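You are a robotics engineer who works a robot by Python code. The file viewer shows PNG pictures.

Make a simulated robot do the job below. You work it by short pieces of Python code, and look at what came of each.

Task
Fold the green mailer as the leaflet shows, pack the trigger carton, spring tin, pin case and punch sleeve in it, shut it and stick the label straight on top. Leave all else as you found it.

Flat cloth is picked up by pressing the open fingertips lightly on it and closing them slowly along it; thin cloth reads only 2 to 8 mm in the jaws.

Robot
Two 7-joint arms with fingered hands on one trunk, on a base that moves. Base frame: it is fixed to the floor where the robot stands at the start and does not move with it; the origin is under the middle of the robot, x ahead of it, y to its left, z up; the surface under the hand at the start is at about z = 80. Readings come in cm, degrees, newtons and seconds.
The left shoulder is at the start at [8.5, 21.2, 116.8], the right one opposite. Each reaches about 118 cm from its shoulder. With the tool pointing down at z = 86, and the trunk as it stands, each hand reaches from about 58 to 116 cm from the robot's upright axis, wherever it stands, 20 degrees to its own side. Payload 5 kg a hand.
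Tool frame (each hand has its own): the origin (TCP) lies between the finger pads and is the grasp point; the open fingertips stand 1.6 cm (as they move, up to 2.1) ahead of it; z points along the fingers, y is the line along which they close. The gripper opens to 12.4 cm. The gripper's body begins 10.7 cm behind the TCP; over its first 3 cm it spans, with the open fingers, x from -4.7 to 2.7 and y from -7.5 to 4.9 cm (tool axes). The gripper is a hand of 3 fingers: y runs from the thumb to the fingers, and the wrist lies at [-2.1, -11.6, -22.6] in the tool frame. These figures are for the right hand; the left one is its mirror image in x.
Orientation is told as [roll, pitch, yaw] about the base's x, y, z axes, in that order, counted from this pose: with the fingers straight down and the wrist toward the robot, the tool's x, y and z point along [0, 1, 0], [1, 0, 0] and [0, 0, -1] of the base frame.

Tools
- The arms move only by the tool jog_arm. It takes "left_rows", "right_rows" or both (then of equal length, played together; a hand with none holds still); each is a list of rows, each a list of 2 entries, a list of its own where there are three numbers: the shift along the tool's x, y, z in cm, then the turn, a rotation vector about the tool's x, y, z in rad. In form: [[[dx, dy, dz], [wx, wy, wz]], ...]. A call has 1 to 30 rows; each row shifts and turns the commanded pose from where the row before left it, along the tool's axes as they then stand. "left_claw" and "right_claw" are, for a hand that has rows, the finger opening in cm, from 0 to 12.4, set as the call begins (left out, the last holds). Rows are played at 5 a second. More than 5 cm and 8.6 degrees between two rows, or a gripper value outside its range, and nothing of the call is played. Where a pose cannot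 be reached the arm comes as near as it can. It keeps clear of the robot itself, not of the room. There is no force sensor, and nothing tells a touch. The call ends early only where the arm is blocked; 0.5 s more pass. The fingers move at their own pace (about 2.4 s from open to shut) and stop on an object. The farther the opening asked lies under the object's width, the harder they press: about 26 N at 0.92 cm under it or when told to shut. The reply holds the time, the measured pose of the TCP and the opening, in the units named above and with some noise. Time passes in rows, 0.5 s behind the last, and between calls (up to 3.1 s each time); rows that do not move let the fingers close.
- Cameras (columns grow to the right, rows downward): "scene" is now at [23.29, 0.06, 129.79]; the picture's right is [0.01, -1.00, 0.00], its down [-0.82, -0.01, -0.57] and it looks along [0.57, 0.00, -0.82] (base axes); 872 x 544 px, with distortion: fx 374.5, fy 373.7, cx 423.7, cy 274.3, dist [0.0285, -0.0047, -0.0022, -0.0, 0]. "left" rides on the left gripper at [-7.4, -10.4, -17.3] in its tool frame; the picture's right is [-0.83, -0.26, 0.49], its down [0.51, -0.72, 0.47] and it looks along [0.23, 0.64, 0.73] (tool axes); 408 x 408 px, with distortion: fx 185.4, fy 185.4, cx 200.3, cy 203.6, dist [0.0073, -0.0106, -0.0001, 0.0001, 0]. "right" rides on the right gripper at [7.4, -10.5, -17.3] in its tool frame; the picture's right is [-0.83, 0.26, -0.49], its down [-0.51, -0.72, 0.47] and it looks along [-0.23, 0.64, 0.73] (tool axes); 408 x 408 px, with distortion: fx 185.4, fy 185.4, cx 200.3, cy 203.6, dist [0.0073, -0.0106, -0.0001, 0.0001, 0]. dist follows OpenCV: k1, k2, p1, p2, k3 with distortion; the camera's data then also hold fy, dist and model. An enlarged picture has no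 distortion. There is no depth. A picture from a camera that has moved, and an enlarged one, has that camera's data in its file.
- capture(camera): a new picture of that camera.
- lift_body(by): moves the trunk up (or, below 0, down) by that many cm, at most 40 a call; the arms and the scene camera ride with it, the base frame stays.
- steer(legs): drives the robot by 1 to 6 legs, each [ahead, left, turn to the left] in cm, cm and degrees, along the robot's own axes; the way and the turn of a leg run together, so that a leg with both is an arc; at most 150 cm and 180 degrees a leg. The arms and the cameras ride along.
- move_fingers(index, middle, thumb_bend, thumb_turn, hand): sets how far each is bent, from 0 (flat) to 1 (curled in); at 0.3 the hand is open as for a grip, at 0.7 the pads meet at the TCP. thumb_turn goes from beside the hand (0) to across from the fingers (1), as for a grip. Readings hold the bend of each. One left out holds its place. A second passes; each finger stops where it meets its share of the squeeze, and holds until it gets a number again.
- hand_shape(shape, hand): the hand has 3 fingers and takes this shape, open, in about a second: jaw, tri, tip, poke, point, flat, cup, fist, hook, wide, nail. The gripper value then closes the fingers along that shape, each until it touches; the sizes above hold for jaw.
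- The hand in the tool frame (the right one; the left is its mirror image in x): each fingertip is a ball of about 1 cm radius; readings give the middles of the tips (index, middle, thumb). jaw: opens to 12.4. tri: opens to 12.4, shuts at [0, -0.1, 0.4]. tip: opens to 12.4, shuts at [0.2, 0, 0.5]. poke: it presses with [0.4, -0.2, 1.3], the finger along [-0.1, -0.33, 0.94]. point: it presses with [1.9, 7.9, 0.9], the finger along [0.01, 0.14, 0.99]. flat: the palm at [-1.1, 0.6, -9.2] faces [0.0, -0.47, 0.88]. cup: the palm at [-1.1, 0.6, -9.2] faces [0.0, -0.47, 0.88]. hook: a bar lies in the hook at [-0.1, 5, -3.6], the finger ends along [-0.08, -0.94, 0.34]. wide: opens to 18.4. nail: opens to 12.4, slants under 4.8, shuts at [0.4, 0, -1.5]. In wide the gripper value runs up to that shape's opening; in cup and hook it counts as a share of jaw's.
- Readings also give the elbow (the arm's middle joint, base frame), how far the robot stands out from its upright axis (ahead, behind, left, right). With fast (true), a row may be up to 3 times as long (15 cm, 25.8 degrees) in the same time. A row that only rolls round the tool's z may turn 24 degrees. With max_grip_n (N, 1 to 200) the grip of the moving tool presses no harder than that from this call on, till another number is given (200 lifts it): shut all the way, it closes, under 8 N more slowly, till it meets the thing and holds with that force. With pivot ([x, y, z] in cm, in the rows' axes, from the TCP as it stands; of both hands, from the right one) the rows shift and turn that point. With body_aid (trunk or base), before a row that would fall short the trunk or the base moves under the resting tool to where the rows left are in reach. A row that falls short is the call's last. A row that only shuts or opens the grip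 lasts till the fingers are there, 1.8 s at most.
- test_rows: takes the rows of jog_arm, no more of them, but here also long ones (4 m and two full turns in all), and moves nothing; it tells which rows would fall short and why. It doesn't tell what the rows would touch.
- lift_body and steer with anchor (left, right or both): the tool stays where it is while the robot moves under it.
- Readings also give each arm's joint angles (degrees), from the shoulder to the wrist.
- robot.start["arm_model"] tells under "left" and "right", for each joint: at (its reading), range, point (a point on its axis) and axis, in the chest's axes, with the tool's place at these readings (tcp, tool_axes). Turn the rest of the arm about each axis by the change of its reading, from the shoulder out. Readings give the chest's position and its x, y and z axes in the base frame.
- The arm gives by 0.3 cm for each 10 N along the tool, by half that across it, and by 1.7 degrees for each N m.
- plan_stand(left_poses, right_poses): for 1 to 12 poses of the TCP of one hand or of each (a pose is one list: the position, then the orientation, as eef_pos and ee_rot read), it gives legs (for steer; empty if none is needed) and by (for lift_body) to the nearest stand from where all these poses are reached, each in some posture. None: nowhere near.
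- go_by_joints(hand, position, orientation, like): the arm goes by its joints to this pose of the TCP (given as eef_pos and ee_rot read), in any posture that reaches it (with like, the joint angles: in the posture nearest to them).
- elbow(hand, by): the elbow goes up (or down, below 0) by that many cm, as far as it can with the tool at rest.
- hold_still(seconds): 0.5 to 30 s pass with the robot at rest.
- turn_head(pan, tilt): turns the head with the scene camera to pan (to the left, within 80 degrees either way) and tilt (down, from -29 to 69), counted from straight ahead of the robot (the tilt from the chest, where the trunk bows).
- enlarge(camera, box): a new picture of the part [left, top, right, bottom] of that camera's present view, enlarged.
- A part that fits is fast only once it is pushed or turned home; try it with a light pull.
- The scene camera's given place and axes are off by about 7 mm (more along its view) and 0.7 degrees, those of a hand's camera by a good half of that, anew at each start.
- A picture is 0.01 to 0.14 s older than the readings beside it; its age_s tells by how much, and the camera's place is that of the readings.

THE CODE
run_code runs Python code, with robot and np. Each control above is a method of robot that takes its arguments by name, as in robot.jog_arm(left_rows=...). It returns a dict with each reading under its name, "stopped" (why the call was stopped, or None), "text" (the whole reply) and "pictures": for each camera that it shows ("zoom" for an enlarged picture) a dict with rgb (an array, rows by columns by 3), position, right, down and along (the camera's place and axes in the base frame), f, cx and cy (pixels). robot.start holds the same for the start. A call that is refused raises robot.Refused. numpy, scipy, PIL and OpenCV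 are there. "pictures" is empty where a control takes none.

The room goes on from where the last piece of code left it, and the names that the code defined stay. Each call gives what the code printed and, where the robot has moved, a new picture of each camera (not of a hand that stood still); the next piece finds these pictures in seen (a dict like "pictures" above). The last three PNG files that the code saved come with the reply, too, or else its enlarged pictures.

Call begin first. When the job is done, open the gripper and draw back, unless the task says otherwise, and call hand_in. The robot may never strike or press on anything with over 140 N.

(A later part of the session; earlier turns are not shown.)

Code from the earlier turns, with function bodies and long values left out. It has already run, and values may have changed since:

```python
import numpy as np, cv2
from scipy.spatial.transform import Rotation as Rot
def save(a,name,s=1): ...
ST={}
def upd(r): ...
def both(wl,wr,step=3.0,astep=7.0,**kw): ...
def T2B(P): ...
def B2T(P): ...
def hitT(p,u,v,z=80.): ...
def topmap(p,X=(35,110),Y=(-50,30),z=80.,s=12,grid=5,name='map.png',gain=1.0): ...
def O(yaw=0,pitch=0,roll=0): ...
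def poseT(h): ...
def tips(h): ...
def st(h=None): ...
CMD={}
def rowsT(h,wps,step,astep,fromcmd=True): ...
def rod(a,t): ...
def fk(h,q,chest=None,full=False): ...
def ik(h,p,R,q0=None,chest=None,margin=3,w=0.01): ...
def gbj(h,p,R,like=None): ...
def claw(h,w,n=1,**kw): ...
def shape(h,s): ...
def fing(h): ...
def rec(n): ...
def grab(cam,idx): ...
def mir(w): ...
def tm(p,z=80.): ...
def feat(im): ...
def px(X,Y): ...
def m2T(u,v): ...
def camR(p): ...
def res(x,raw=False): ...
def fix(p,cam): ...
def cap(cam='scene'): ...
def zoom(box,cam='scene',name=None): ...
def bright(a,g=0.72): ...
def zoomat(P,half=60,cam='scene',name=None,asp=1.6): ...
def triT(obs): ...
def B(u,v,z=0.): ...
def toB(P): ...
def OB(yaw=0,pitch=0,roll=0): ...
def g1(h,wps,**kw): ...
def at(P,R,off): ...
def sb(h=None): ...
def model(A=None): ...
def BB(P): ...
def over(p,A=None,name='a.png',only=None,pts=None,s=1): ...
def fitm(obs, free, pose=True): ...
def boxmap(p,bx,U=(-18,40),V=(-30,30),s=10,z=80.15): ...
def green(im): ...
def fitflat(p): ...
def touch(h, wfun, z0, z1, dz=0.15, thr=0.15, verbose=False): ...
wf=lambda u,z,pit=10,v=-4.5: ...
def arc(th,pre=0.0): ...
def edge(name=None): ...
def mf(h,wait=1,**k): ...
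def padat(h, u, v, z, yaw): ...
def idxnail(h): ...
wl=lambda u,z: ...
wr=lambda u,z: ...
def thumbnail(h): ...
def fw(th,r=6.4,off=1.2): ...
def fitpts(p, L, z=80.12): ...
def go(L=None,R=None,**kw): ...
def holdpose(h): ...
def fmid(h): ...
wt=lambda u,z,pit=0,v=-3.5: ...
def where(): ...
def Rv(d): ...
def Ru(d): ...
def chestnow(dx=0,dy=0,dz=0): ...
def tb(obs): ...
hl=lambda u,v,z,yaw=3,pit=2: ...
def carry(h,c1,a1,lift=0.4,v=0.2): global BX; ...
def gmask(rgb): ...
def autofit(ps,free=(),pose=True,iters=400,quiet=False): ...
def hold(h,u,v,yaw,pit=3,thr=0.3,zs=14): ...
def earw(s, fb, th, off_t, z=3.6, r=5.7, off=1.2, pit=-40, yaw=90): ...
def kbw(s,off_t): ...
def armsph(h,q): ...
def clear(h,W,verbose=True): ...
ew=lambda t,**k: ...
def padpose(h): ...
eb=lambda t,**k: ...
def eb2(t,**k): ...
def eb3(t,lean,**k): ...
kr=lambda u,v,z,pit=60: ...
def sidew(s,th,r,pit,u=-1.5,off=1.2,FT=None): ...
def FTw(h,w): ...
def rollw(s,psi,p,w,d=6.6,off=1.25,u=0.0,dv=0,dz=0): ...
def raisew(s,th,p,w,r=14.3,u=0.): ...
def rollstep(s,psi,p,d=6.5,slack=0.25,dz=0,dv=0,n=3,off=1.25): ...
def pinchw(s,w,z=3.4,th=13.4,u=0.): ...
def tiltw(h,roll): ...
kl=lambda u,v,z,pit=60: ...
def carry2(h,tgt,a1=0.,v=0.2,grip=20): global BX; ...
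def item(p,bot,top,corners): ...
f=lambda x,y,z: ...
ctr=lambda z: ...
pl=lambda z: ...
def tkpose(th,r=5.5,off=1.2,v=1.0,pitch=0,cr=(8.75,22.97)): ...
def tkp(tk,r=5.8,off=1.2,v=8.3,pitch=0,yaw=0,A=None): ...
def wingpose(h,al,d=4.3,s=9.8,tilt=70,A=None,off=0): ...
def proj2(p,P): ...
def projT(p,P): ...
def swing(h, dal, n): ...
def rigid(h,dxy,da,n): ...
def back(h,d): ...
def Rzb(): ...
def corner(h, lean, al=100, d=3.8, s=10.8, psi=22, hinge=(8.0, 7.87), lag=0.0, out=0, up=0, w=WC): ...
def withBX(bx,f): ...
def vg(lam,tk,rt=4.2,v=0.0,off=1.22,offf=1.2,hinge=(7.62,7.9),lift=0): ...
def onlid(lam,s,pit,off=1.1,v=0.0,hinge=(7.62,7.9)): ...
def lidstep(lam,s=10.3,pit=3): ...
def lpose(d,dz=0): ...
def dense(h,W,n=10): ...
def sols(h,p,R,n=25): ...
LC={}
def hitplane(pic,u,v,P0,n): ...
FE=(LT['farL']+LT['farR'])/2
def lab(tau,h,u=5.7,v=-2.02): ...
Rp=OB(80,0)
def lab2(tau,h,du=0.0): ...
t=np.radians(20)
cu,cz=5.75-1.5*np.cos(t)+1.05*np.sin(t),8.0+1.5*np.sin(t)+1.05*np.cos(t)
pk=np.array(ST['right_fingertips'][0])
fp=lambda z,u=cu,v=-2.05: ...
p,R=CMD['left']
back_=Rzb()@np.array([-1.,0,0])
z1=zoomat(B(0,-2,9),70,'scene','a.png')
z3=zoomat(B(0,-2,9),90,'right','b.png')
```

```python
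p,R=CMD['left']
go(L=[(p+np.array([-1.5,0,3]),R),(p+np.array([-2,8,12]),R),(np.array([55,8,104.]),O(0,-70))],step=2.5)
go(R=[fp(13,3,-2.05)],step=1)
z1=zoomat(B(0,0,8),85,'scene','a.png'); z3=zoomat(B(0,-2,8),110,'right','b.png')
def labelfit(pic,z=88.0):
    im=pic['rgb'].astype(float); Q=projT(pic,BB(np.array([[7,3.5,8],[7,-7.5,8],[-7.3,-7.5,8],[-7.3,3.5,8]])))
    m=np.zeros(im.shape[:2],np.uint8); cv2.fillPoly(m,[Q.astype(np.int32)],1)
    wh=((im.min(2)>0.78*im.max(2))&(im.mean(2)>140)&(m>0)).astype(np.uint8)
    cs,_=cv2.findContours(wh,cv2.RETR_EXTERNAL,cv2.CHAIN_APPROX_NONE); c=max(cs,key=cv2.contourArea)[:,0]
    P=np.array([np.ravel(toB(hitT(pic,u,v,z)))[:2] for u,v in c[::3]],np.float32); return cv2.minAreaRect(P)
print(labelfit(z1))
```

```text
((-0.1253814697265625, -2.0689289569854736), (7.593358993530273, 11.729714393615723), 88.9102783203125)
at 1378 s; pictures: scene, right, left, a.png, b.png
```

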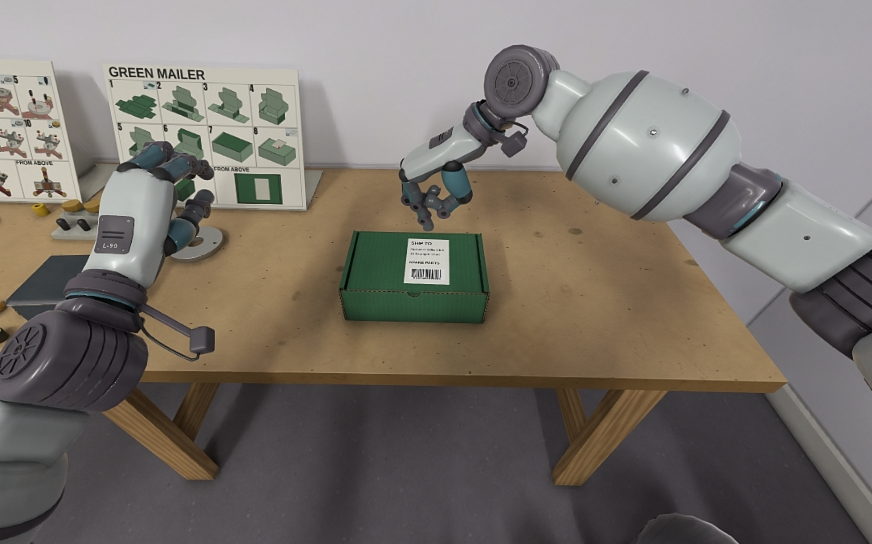

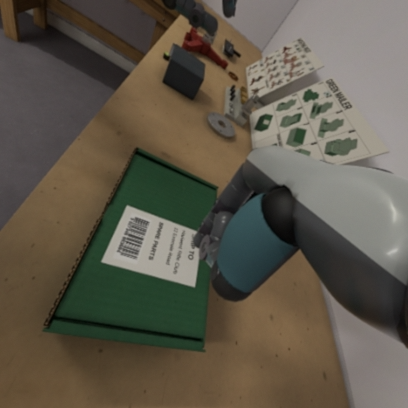

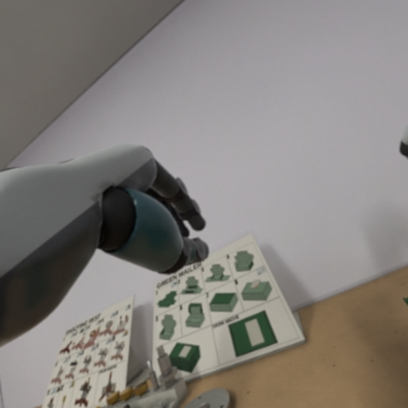

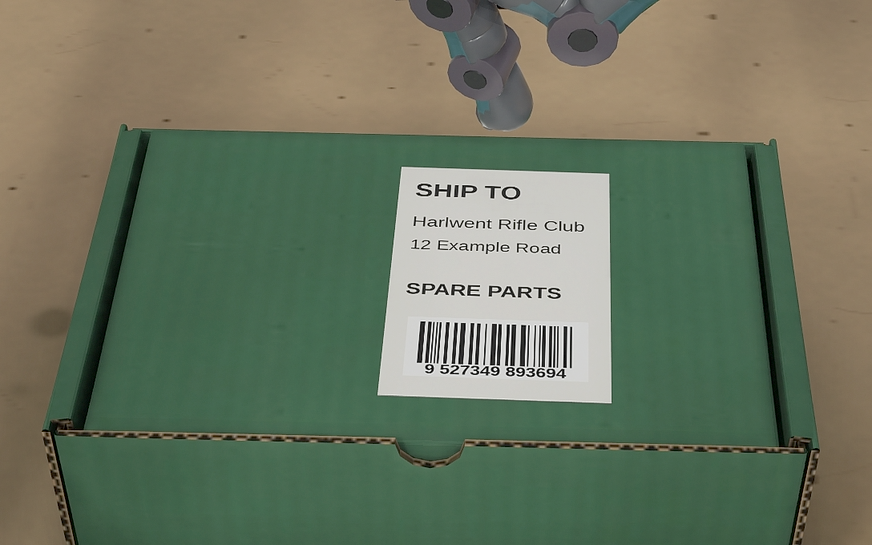

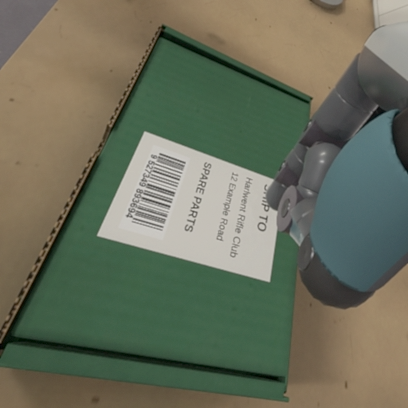

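```python
for (u,v) in ((0,-2.05),(4.3,-2.05),(4.3,0.4),(4.3,-4.5),(0,-4.6),(-4.4,-4.6),(-4.4,-2.1),(-4.4,0.3),(0,0.4),(0,-2.05)):
    f=lambda z:fp(z,u,v); z0=8.92+0.018*u
    go(R=[f(10.6)],step=2)
    zt,e=touch('right',f,z0+0.45,z0-0.6,dz=0.15,thr=0.3)
    upd(robot.hold_still(seconds=1.0)); print((u,v),round(zt,2),round(e,2),toB(tips('right'))[0].round(2))
    go(R=[f(10.6)],step=1)
go(R=[fp(15,2,-8)])
z1=zoomat(B(0,0,8),85,'scene','a.png'); print(labelfit(z1,87.88))
```

```text
err right [-0.17 -0.04 -0.28] 0.3
err right [-0.09 -0.1  -0.55] 0.5
(0, -2.05) 8.47 0.44 [ 0.03 -2.09  8.95]
err right [-0.02  0.02 -0.35] 0.1
err right [ 0.02 -0.16 -0.49] 0.1
(4.3, -2.05) 8.55 0.39 [ 4.29 -2.    8.98]
err right [ 0.04 -0.07 -0.34] 0.5
(4.3, 0.4) 8.7 0.32 [4.36 0.36 9.07]
err right [-0.05  0.15 -0.38] 0.4
err right [-0.06  0.11 -0.5 ] 0.5
(4.3, -4.5) 8.55 0.41 [ 4.16 -4.58  9.26]
err right [-0.07 -0.05 -0.34] 0.2
(0, -4.6) 8.62 0.45 [ 0.22 -4.4   9.05]
err right [ 0.03  0.04 -0.33] 0.1
(-4.4, -4.6) 8.39 0.37 [-4.49 -4.62  8.74]
err right [ 0.03 -0.17 -0.34] 0.5
(-4.4, -2.1) 8.54 0.36 [-4.44 -1.99  8.79]
err right [-0.09  0.15 -0.34] 0.5
err right [-0.18  0.06 -0.44] 0.5
(-4.4, 0.3) 8.39 0.37 [-4.33  0.18  8.83]
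err right [-0.21  0.05 -0.22] 0.5
err right [ 0.02  0.03 -0.4 ] 0.5
(0, 0.4) 8.62 0.32 [0.06 0.29 8.98]
err right [-0.04 -0.18 -0.37] 0.5
(0, -2.05) 8.62 0.38 [ 0.04 -2.03  8.98]
((0.014255046844482422, -2.061236619949341), (7.606722354888916, 11.76502513885498), 88.91937255859375)
at 1450 s; pictures: scene, right, a.png
```

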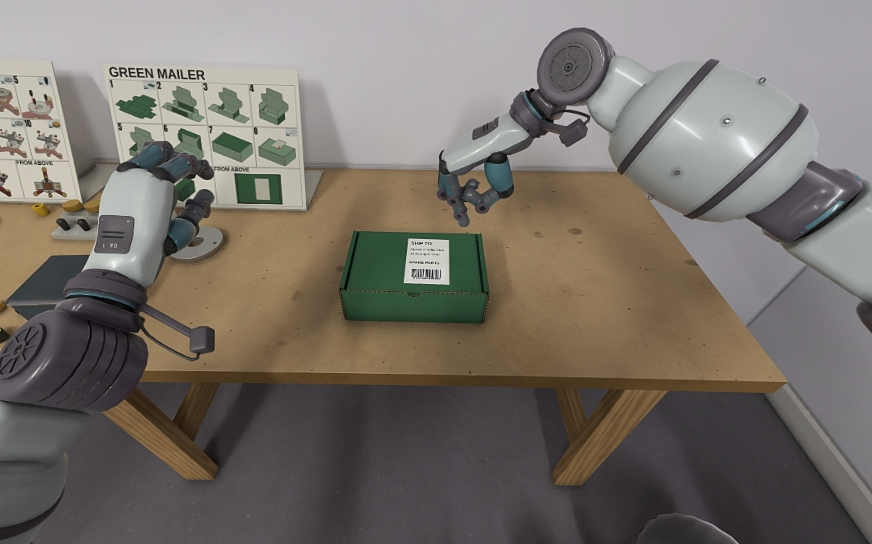

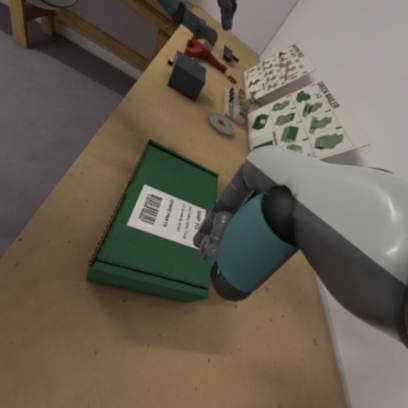

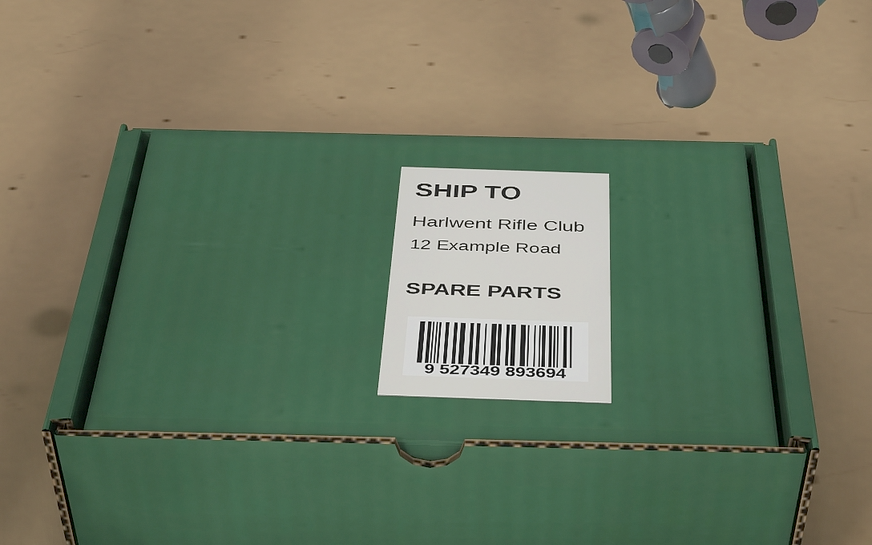

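```python
zA=zoomat(B(0,0,8),85,'scene',None)
shape('left','jaw'); claw('left',0.5,6,max_grip_n=200)
Rs=OB(0,-52); os_=[0.35,1.2,0.5]
W=[at(B(-12,6,16),Rs,os_),at(B(-11.5,-2,6),Rs,os_),at(B(-9.1,-2,5.6),Rs,os_)]
clear('left',dense('left',W))
go(L=W[:2]); go(L=W[2:],step=0.6); sb('left')
Rq=OB(80,-30); pk=np.array(ST['right_fingertips'][0])
fq=lambda z,u=1.0: at(B(u,-2.05,z),Rq,pk)
clear('right',dense('right',[fq(12),fq(9)]))
go(R=[fq(12)])
zt,e=touch('right',fq,9.5,8.4,dz=0.12,thr=0.2); print(zt,e); sb('right')
go(R=[fq(zt,1.0-d) for d in (0.25,0.5,0.75,1.0)],step=0.25); upd(robot.hold_still(seconds=0.5)); sb('right'); sb('left')
go(R=[fq(11,0),at(B(2,-16,18),OB(60,0),pk)],step=2)
go(L=[at(B(-12,-2,6),Rs,os_),at(B(-12,8,18),Rs,os_),(np.array([55,6,106.]),O(0,-55))],step=2.5)
zB=zoomat(B(0,0,8),85,'scene','a.png'); print(labelfit(zA,87.88)); print(labelfit(zB,87.88))
```

```text
IK short 0.82 [  30.   29.   -6.  141.  161.   39. -138.]
IK short 1.72 [  30.   25.   -8.  141.  161.   39. -142.]
IK short 2.47 [  29.   19.   -9.  141.  161.   40. -148.]
IK short 3.06 [  28.   13.  -11.  141.  161.   40. -154.]
IK short 3.46 [  27.    6.  -12.  141.  161.   40. -162.]
IK short 3.68 [  25.   -1.  -13.  141.  161.   40. -169.]
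IK short 3.7 [  24.   -4.  -17.  141.  156.   42. -169.]
IK short 3.52 [  23.   -7.  -20.  141.  151.   44. -169.]
IK short 2.75 [  22.   -7.  -21.  141.  151.   43. -169.]
IK short 1.96 [  20.   -7.  -22.  141.  150.   43. -169.]
IK short 1.15 [  19.   -7.  -22.  141.  150.   42. -169.]
IK short 0.33 [  18.   -8.  -23.  141.  150.   42. -169.]
left {'table': (7.5, 10)} [  16.  -13.  -23.  131.  143.   31. -165.]
err left [ -4.23 -20.82 -14.53] 10.1
err left [ -4.25 -20.61 -14.96] 10.1
L tcp [-6.1  18.28 19.92] rpy [ -0.2 -62.1   0.1] w 0.43 tips [[-5.08, 17.44, 20.73], [-5.07, 19.95, 20.71], [-6.32, 18.3, 18.57]] bend [0.69, 0.68, 0.69, 1.0]
right {} [ 83.  41. -51.  98. 106. -50. -47.]
err right [ 0.22  0.04 -0.2 ] 0.2
8.420000000000007 0.22999999999998977
R tcp [ 1.1  -2.44  8.94] rpy [  0.2 -30.   79.8] w 0.0 tips [[0.76, -2.08, 8.67], [1.79, -5.89, 13.69], [-0.26, -5.2, 13.05]] bend [0.71, 0.93, 1.0, 1.0]
R tcp [ 0.22 -2.25  8.85] rpy [ -0.1 -30.1  79.9] w 0.0 tips [[-0.1, -1.72, 8.73], [0.89, -5.7, 13.6], [-1.04, -4.95, 12.96]] bend [0.7, 0.93, 1.0, 1.0]
L tcp [-5.99 18.33 19.94] rpy [ -0.2 -62.1   0. ] w 0.43 tips [[-4.98, 17.48, 20.75], [-4.97, 19.99, 20.73], [-6.21, 18.34, 18.59]] bend [0.69, 0.68, 0.69, 1.0]
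err left [3.7  8.64 6.34] 7.2
((0.014255046844482422, -2.061236619949341), (7.606722354888916, 11.76502513885498), 88.91937255859375)
((0.01359415054321289, -2.0753960609436035), (7.609999179840088, 11.76486587524414), 89.01156616210938)
at 1469 s; pictures: scene, right, left, a.png
```

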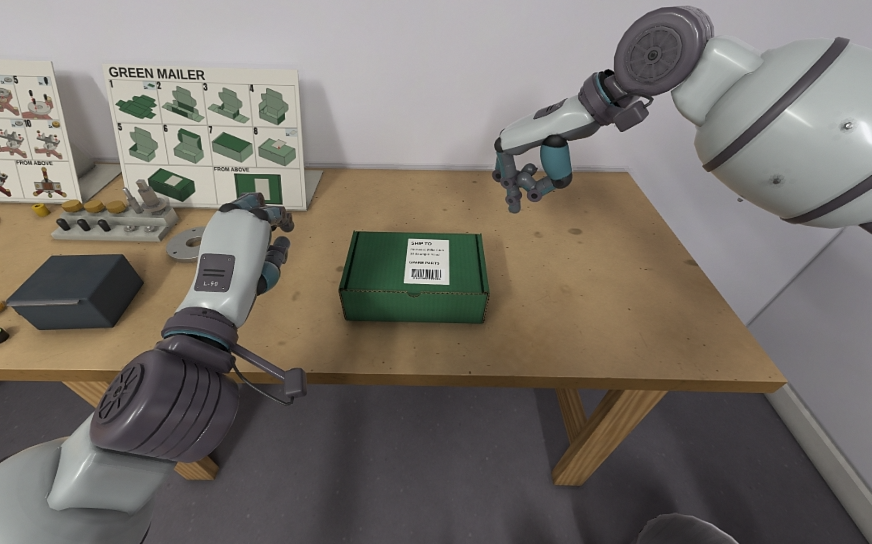

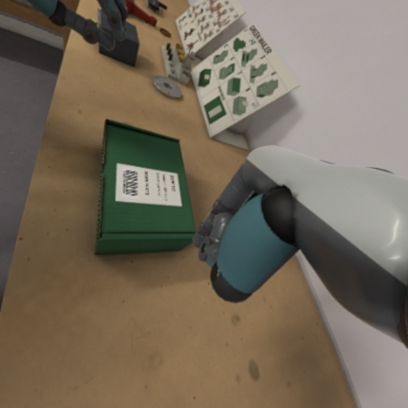

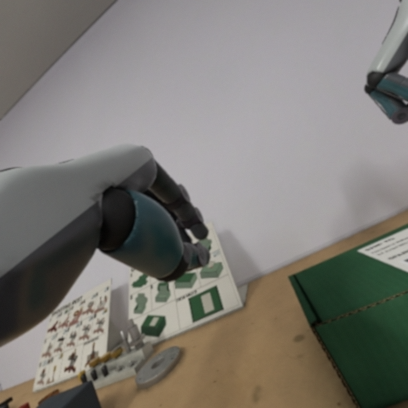

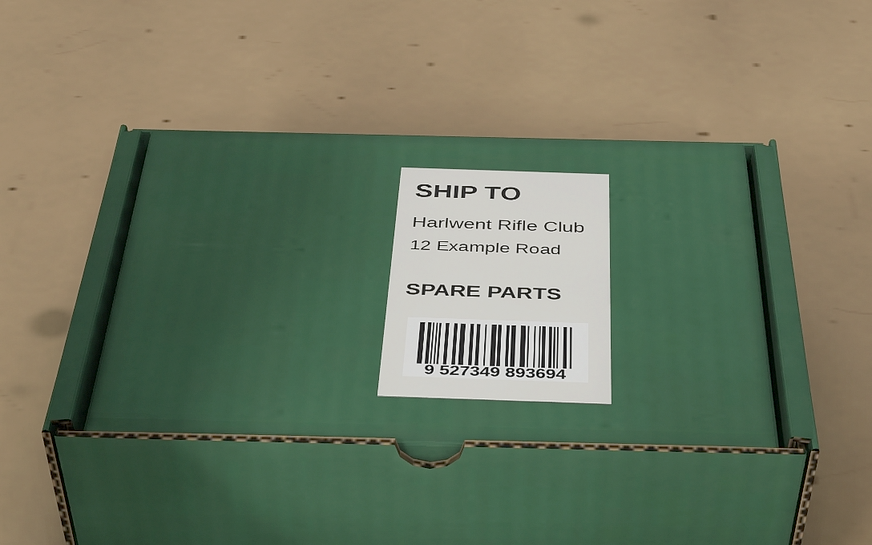

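```python
CMD.pop('left',None); st('left')
Rs=OB(-35,-45); os_=[0,0,0.5]
W=[at(B(2,24,20),OB(-15,-55),os_),at(B(0,17,12),Rs,os_),at(B(0,15.8,5),Rs,os_),at(B(0,14.3,5),Rs,os_)]
clear('left',dense('left',W)); go(L=W,test=True)
p,R=W[-1]; print(toB(np.array([p+R@np.array(t) for t in ST['left_fingertips']])))
```

```text
L [51.3  -2.64 99.66] rpy [ -0.2 -62.2  -0.2] w 0.43 tips [[52.3, -3.49, 100.47], [52.33, -0.98, 100.45], [51.08, -2.62, 98.3]] J [34.6, 41.0, -20.2, 143.8, 149.4, 51.8, -121.0]
IK short 1.16 [  31.   29.  -10.  141.  161.   42. -139.]
left {'table': (7.6, 6)} [ 79.  66. -70. 119. 150.  16. -82.]
every row is in reach
left fingertips at the last pose, as now bent (base frame): [[58.4, 16.4, 85.9], [58.9, 18.7, 85.9], [56.7, 17.6, 84.1]]
[[ 0.22 13.12  5.83]
 [ 1.66 15.18  5.81]
 [-0.78 14.87  4.12]]
at 1469 s; pictures: scene
```

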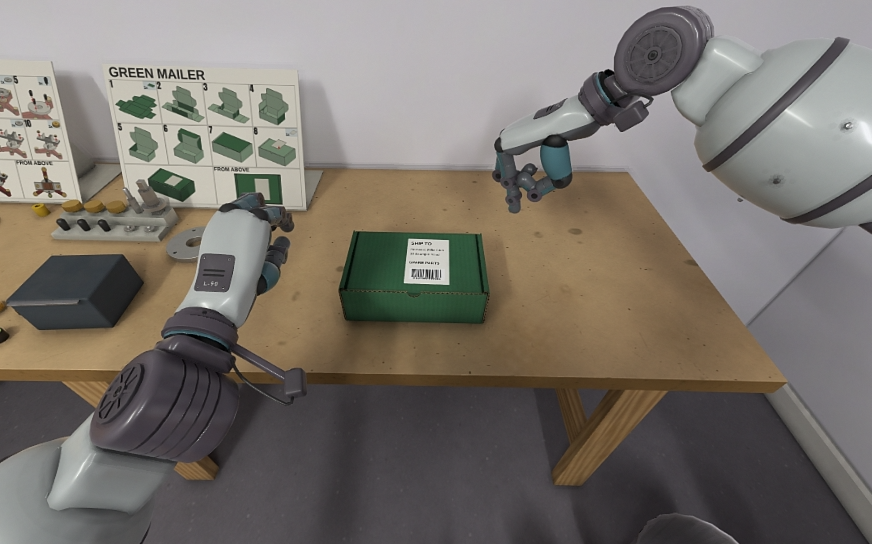

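```python
W[-1]=at(B(0,14.6,5),Rs,os_)
go(L=W[:3],step=3); go(L=W[3:],step=0.5); sb('left')
holdpose('right'); Hm=fmid('right'); Rq=OB(12,3)
fq=lambda z,v=-2.6: at(B(1.0,v,z),Rq,Hm)
Wq=[at(B(4,-14,18),OB(35,3),Hm),fq(14),fq(10.5)]
clear('right',dense('right',Wq+[fq(8.5)])); go(R=Wq+[fq(8.5)],test=True)
```

```text
L tcp [-0.42 15.01  5.35] rpy [ -0.  -45.1 -35.2] w 0.43 tips [[0.09, 13.63, 5.83], [1.53, 15.68, 5.81], [-0.9, 15.38, 4.12]] bend [0.69, 0.68, 0.69, 1.0]
right fingers 5.25 [0.17, 0.12, 1.0, 0.35] [[1.1, 9.37, -0.74], [-1.63, 10.91, -0.66], [3.71, 4.03, -3.93]]
right {} [ 99.  41. -72. 126.  46. -90.  67.]
every row is in reach
right fingertips at the last pose, as now bent (base frame): [[63.7, 2.7, 88.6], [66.5, 1.4, 88.3], [57.9, 1.9, 92.0]]
at 1479 s; pictures: scene, right, left
```

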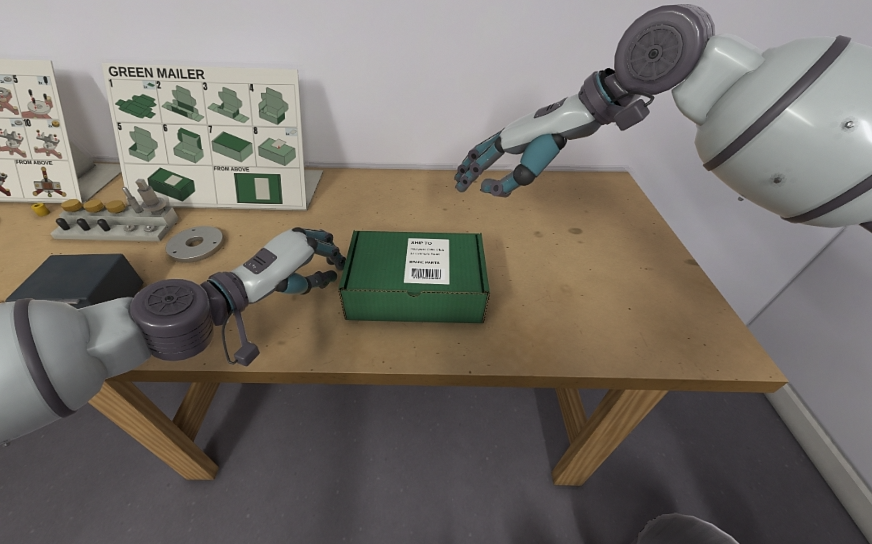

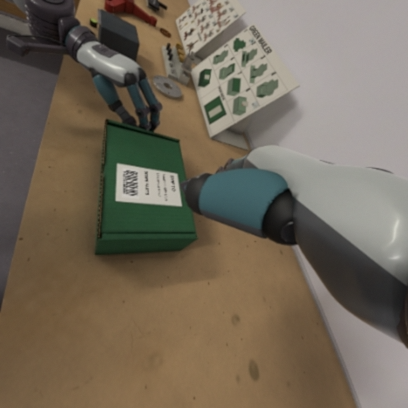

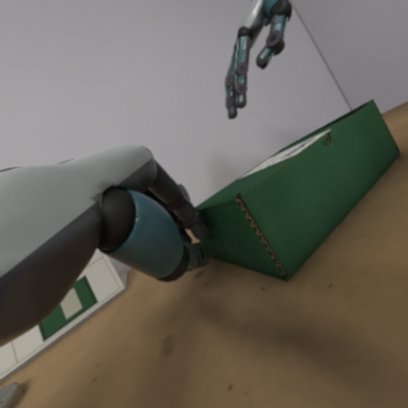

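```python
mf('right',wait=1,index=0.17,middle=0.125,thumb_bend=1.0,thumb_turn=1.0); Hm=fmid('right')
fq=lambda z,v=-2.6: at(B(0.3,v,z),Rq,Hm)
go(L=[at(B(0,14.35,5),Rs,os_)],step=0.3)
go(R=[at(B(4,-14,18),OB(35,3),Hm),fq(14),fq(10.5)]); sb('right')
zt,e=touch('right',fq,9.6,8.2,dz=0.15,thr=0.25); print(zt,e); sb('right')
go(R=[fq(zt,-2.6+d) for d in (0.3,0.6,0.9,1.2)],step=0.3); upd(robot.hold_still(seconds=0.5)); sb('right'); sb('left')
zM=zoomat(B(0,0,8),85,'scene','b.png')
go(R=[fq(11,-1.4),at(B(4,-18,20),OB(35,3),Hm)],step=2)
go(L=[at(B(0,17,6),Rs,os_),at(B(0,20,14),Rs,os_),at(B(2,26,24),OB(-20,-45),os_)],step=2.5)
zB=zoomat(B(0,0,8),85,'scene','a.png'); print(labelfit(zA,87.88)); print(labelfit(zB,87.88))
```

```text
right fingers 5.74 [0.17, 0.12, 1.0, 0.29] [[1.1, 9.37, -0.74], [-1.63, 10.91, -0.66], [4.22, 4.63, -5.04]]
R tcp [-9.71 -4.33 10.2 ] rpy [ 0.2  3.  11.8] w 5.72 tips [[-0.74, -1.33, 10.45], [1.32, -3.69, 10.28], [-5.81, 0.98, 15.14]] bend [0.17, 0.12, 1.0, 0.29]
err right [-0.07  0.02 -0.18] 1.2
err right [-0.15  0.06 -0.39] 0.8
8.249999999999996 0.3299999999999983
R tcp [-9.55 -4.51  8.47] rpy [ 0.3  2.3 12.3] w 5.8 tips [[-0.26, -1.29, 8.94], [1.59, -3.58, 8.85], [-5.79, 0.69, 13.39]] bend [0.15, 0.11, 1.0, 0.29]
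err right [-0.14  0.03 -0.35] 1.2
R tcp [-9.55 -3.09  8.55] rpy [ 0.2  1.5 12.7] w 5.66 tips [[-0.94, 0.11, 8.93], [1.55, -2.92, 8.95], [-5.92, 2.23, 13.54]] bend [0.18, 0.12, 1.0, 0.29]
L tcp [-0.42 14.74  5.43] rpy [ -0.1 -45.1 -35.2] w 0.43 tips [[0.08, 13.36, 5.91], [1.53, 15.41, 5.89], [-0.91, 15.11, 4.2]] bend [0.69, 0.68, 0.69, 1.0]
err right [-0.11  0.24  0.14] 0.1
((0.014255046844482422, -2.061236619949341), (7.606722354888916, 11.76502513885498), 88.91937255859375)
((0.007102489471435547, -2.061445951461792), (7.6054558753967285, 11.766905784606934), 88.9131851196289)
at 1500 s; pictures: scene, right, left, b.png, a.png
```

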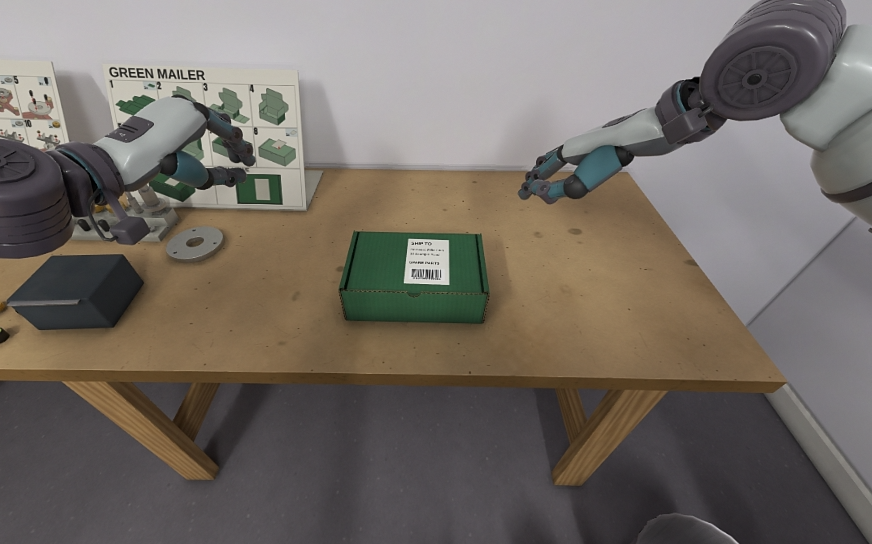

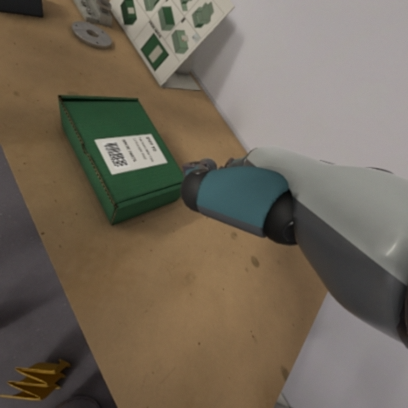

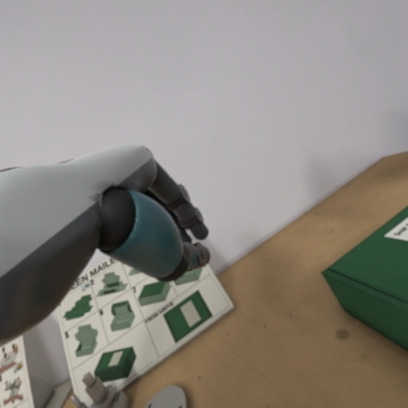

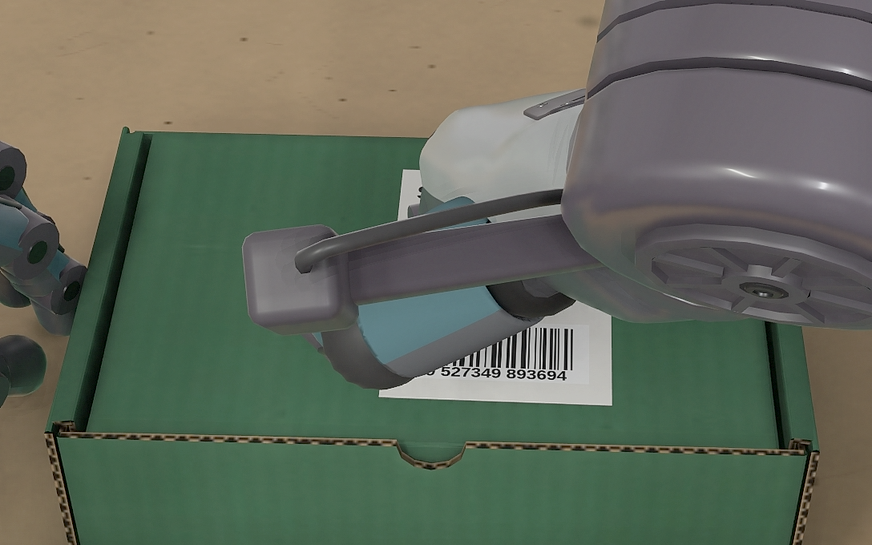

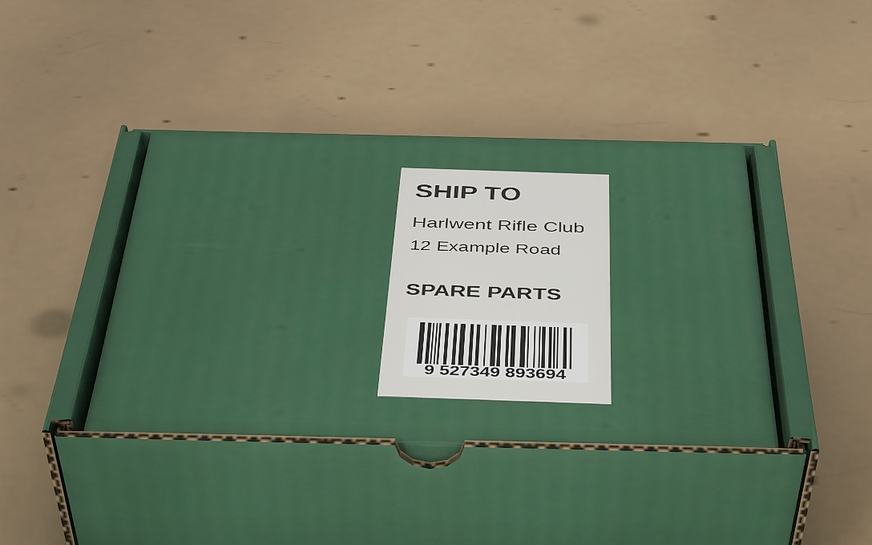

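```python
go(R=[(B(-2,-28,30),OB(30,-10))],L=[(B(2,28,32),OB(-20,-40))])
shape('right','jaw'); shape('left','jaw')
upd(robot.jog_arm(left_rows=[[[0,0,0],[0,0,0]]]*6,right_rows=[[[0,0,0],[0,0,0]]]*6,left_claw=12.4,right_claw=12.4))
upd(robot.hold_still(seconds=15)); sb('left'); sb('right')
zF=zoomat(B(0,0,5),95,'scene','a.png'); print(labelfit(zF,87.88))
zoomat(B(0,0,5),70,'right','b.png')
upd(robot.turn_head(pan=42,tilt=44)); c=cap('scene'); save(bright(c['rgb']),'c.png')
upd(robot.turn_head(pan=0,tilt=44))
```

```text
err left [0.1  1.69 6.66] 5.1
err right [ 1.89 -3.15  7.67] 10.4
L tcp [ 1.8  26.4  25.15] rpy [  0.2 -45.1 -20.4] w 11.69 tips [[6.57, 23.83, 29.92], [7.44, 26.06, 29.86], [-2.83, 28.07, 19.81]] bend [0.31, 0.3, 0.33, 0.97]
R tcp [ -3.85 -24.78  22.4 ] rpy [-0.1 -0.5 33.9] w 11.74 tips [[1.32, -20.19, 21.99], [3.07, -22.09, 22.01], [-9.88, -28.75, 22.17]] bend [0.31, 0.3, 0.34, 0.97]
((0.01026296615600586, -2.069080114364624), (7.601612091064453, 11.766129493713379), 89.00340270996094)
at 1525 s; pictures: scene, right, left, a.png, b.png, c.png
```

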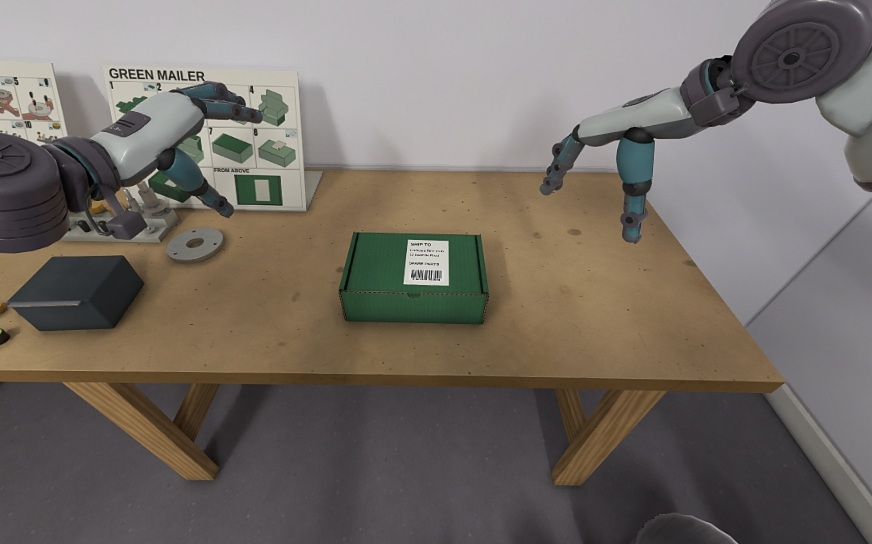

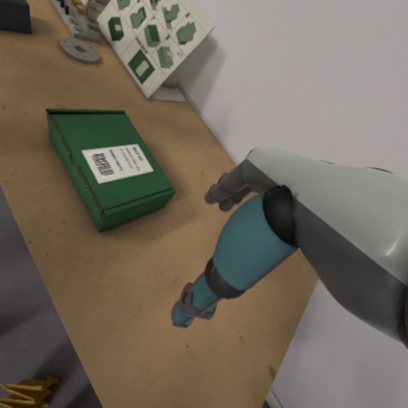

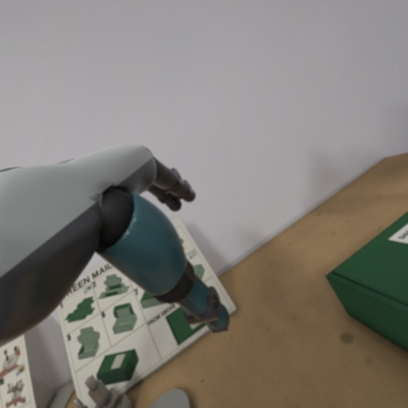

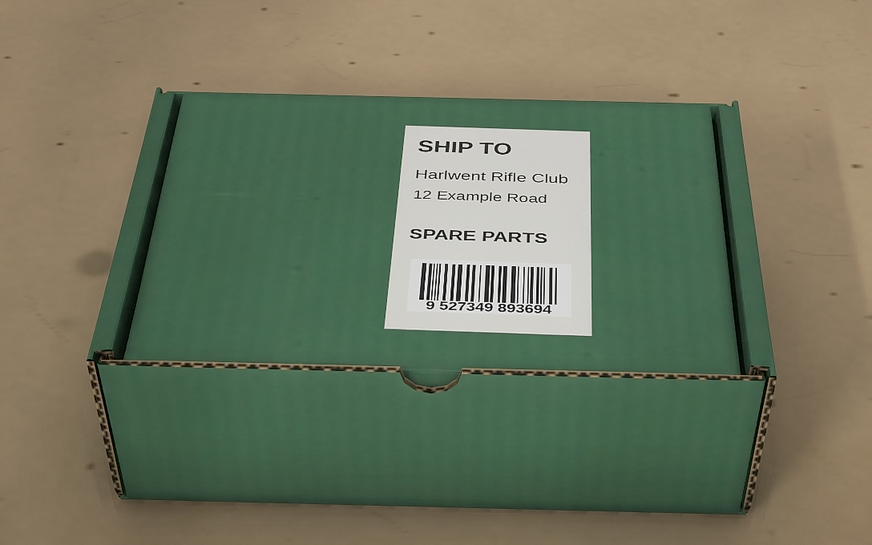

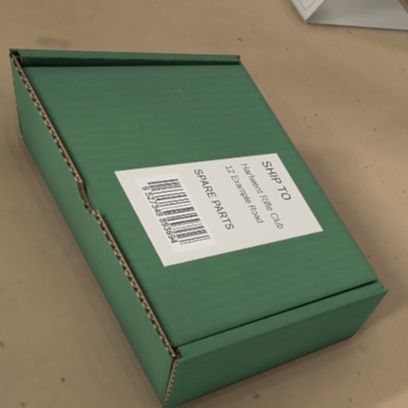

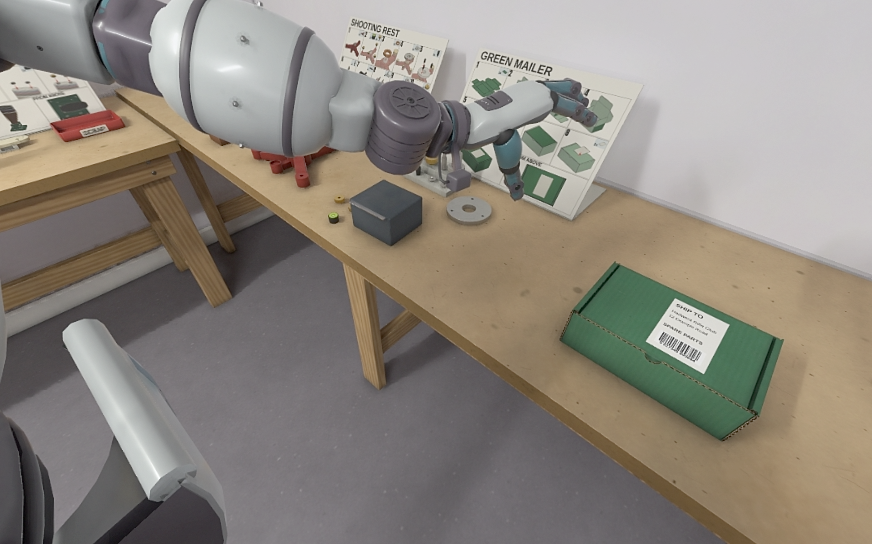

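```python
CMD.clear(); print(ST['left_joint angles'],ST['right_joint angles'],B2T(ST['left_elbow']),B2T(ST['right_elbow']))
go(L=[(B(2,28,32),OB(-20,-40))],test=True); go(R=[(B(-2,-28,30),OB(30,-10))],test=True)
r=go(R=[(B(-2,-28,30),OB(30,-10))]); print(r['stopped']); sb('right')
r=go(L=[(B(2,30,30),OB(-20,-58))]); print(r['stopped']); sb('left')
zF=zoomat(B(0,0,5),95,'scene','a.png')
```

```text
[165.9, 72.0, -146.1, 125.4, 163.6, 26.7, -65.3] [104.9, 64.2, -59.3, 118.0, 78.4, -71.6, 19.2] [  8.06  43.32 126.82] [ 18.63 -85.33 112.02]
left hand would fall short: row 1, 2, 3 (row 1: joint 3, 5 at its end (1 is at the shoulder); short by 2.0 cm and 2.0 degrees; another posture of the arm reaches the last pose; with body_aid the robot looks for a place from which the rows are in reach)
left fingertips at the last pose, as now bent (base frame): [[60.0, 30.1, 116.2], [60.1, 32.5, 116.2], [48.8, 30.4, 107.2]]
every row is in reach
right fingertips at the last pose, as now bent (base frame): [[75.6, -16.4, 110.7], [77.8, -17.7, 110.7], [67.8, -28.0, 108.6]]
None
R tcp [ -1.89 -28.    29.95] rpy [  0.1 -10.   29.7] w 11.74 tips [[3.58, -23.82, 30.68], [5.18, -25.84, 30.75], [-7.96, -31.51, 28.51]] bend [0.31, 0.3, 0.34, 0.97]
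None
L tcp [ 2.01 29.96 29.92] rpy [  0.1 -58.  -20.4] w 11.66 tips [[5.65, 27.8, 35.77], [6.54, 30.03, 35.71], [-1.39, 31.17, 23.61]] bend [0.31, 0.3, 0.33, 0.97]
at 1530 s; pictures: scene, right, left, a.png
```

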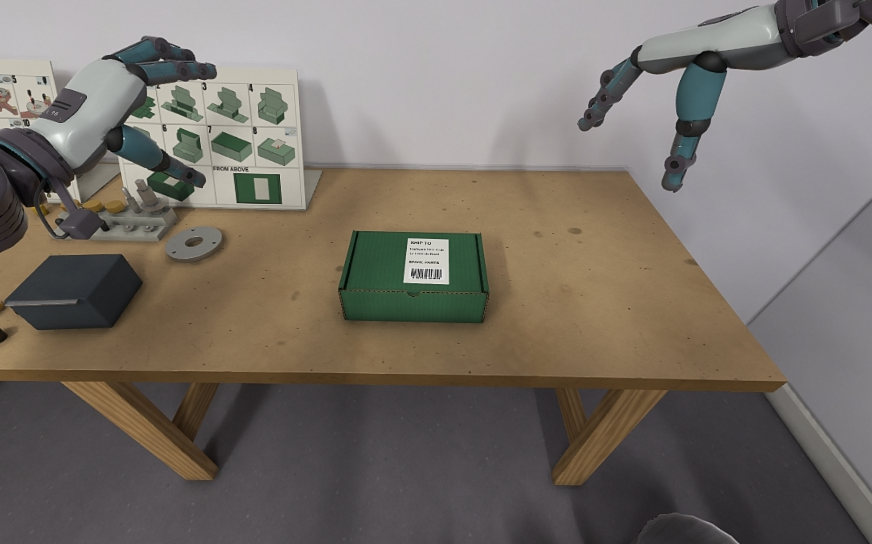

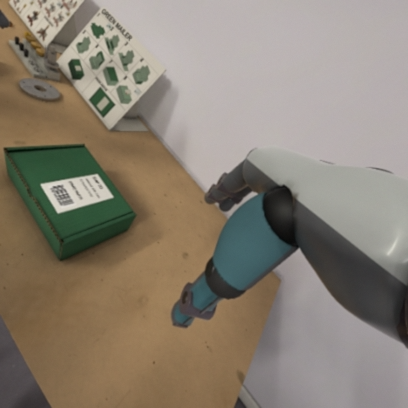

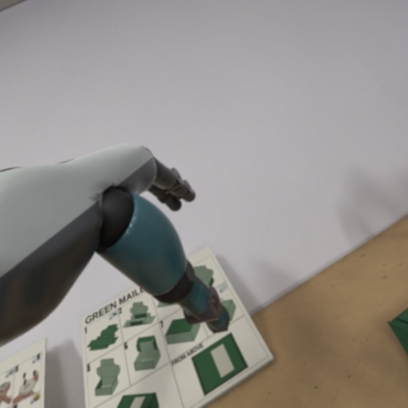

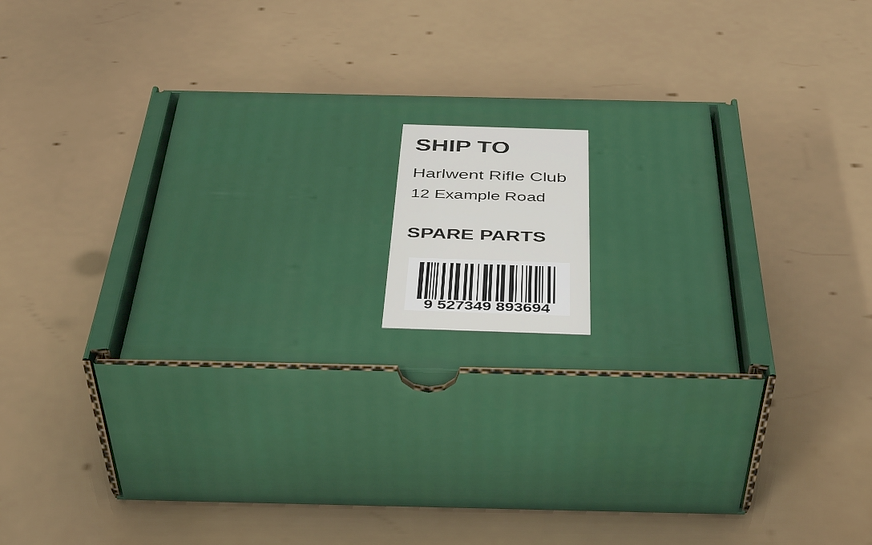

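Request:
hand_in()

```text
Handed in.
```

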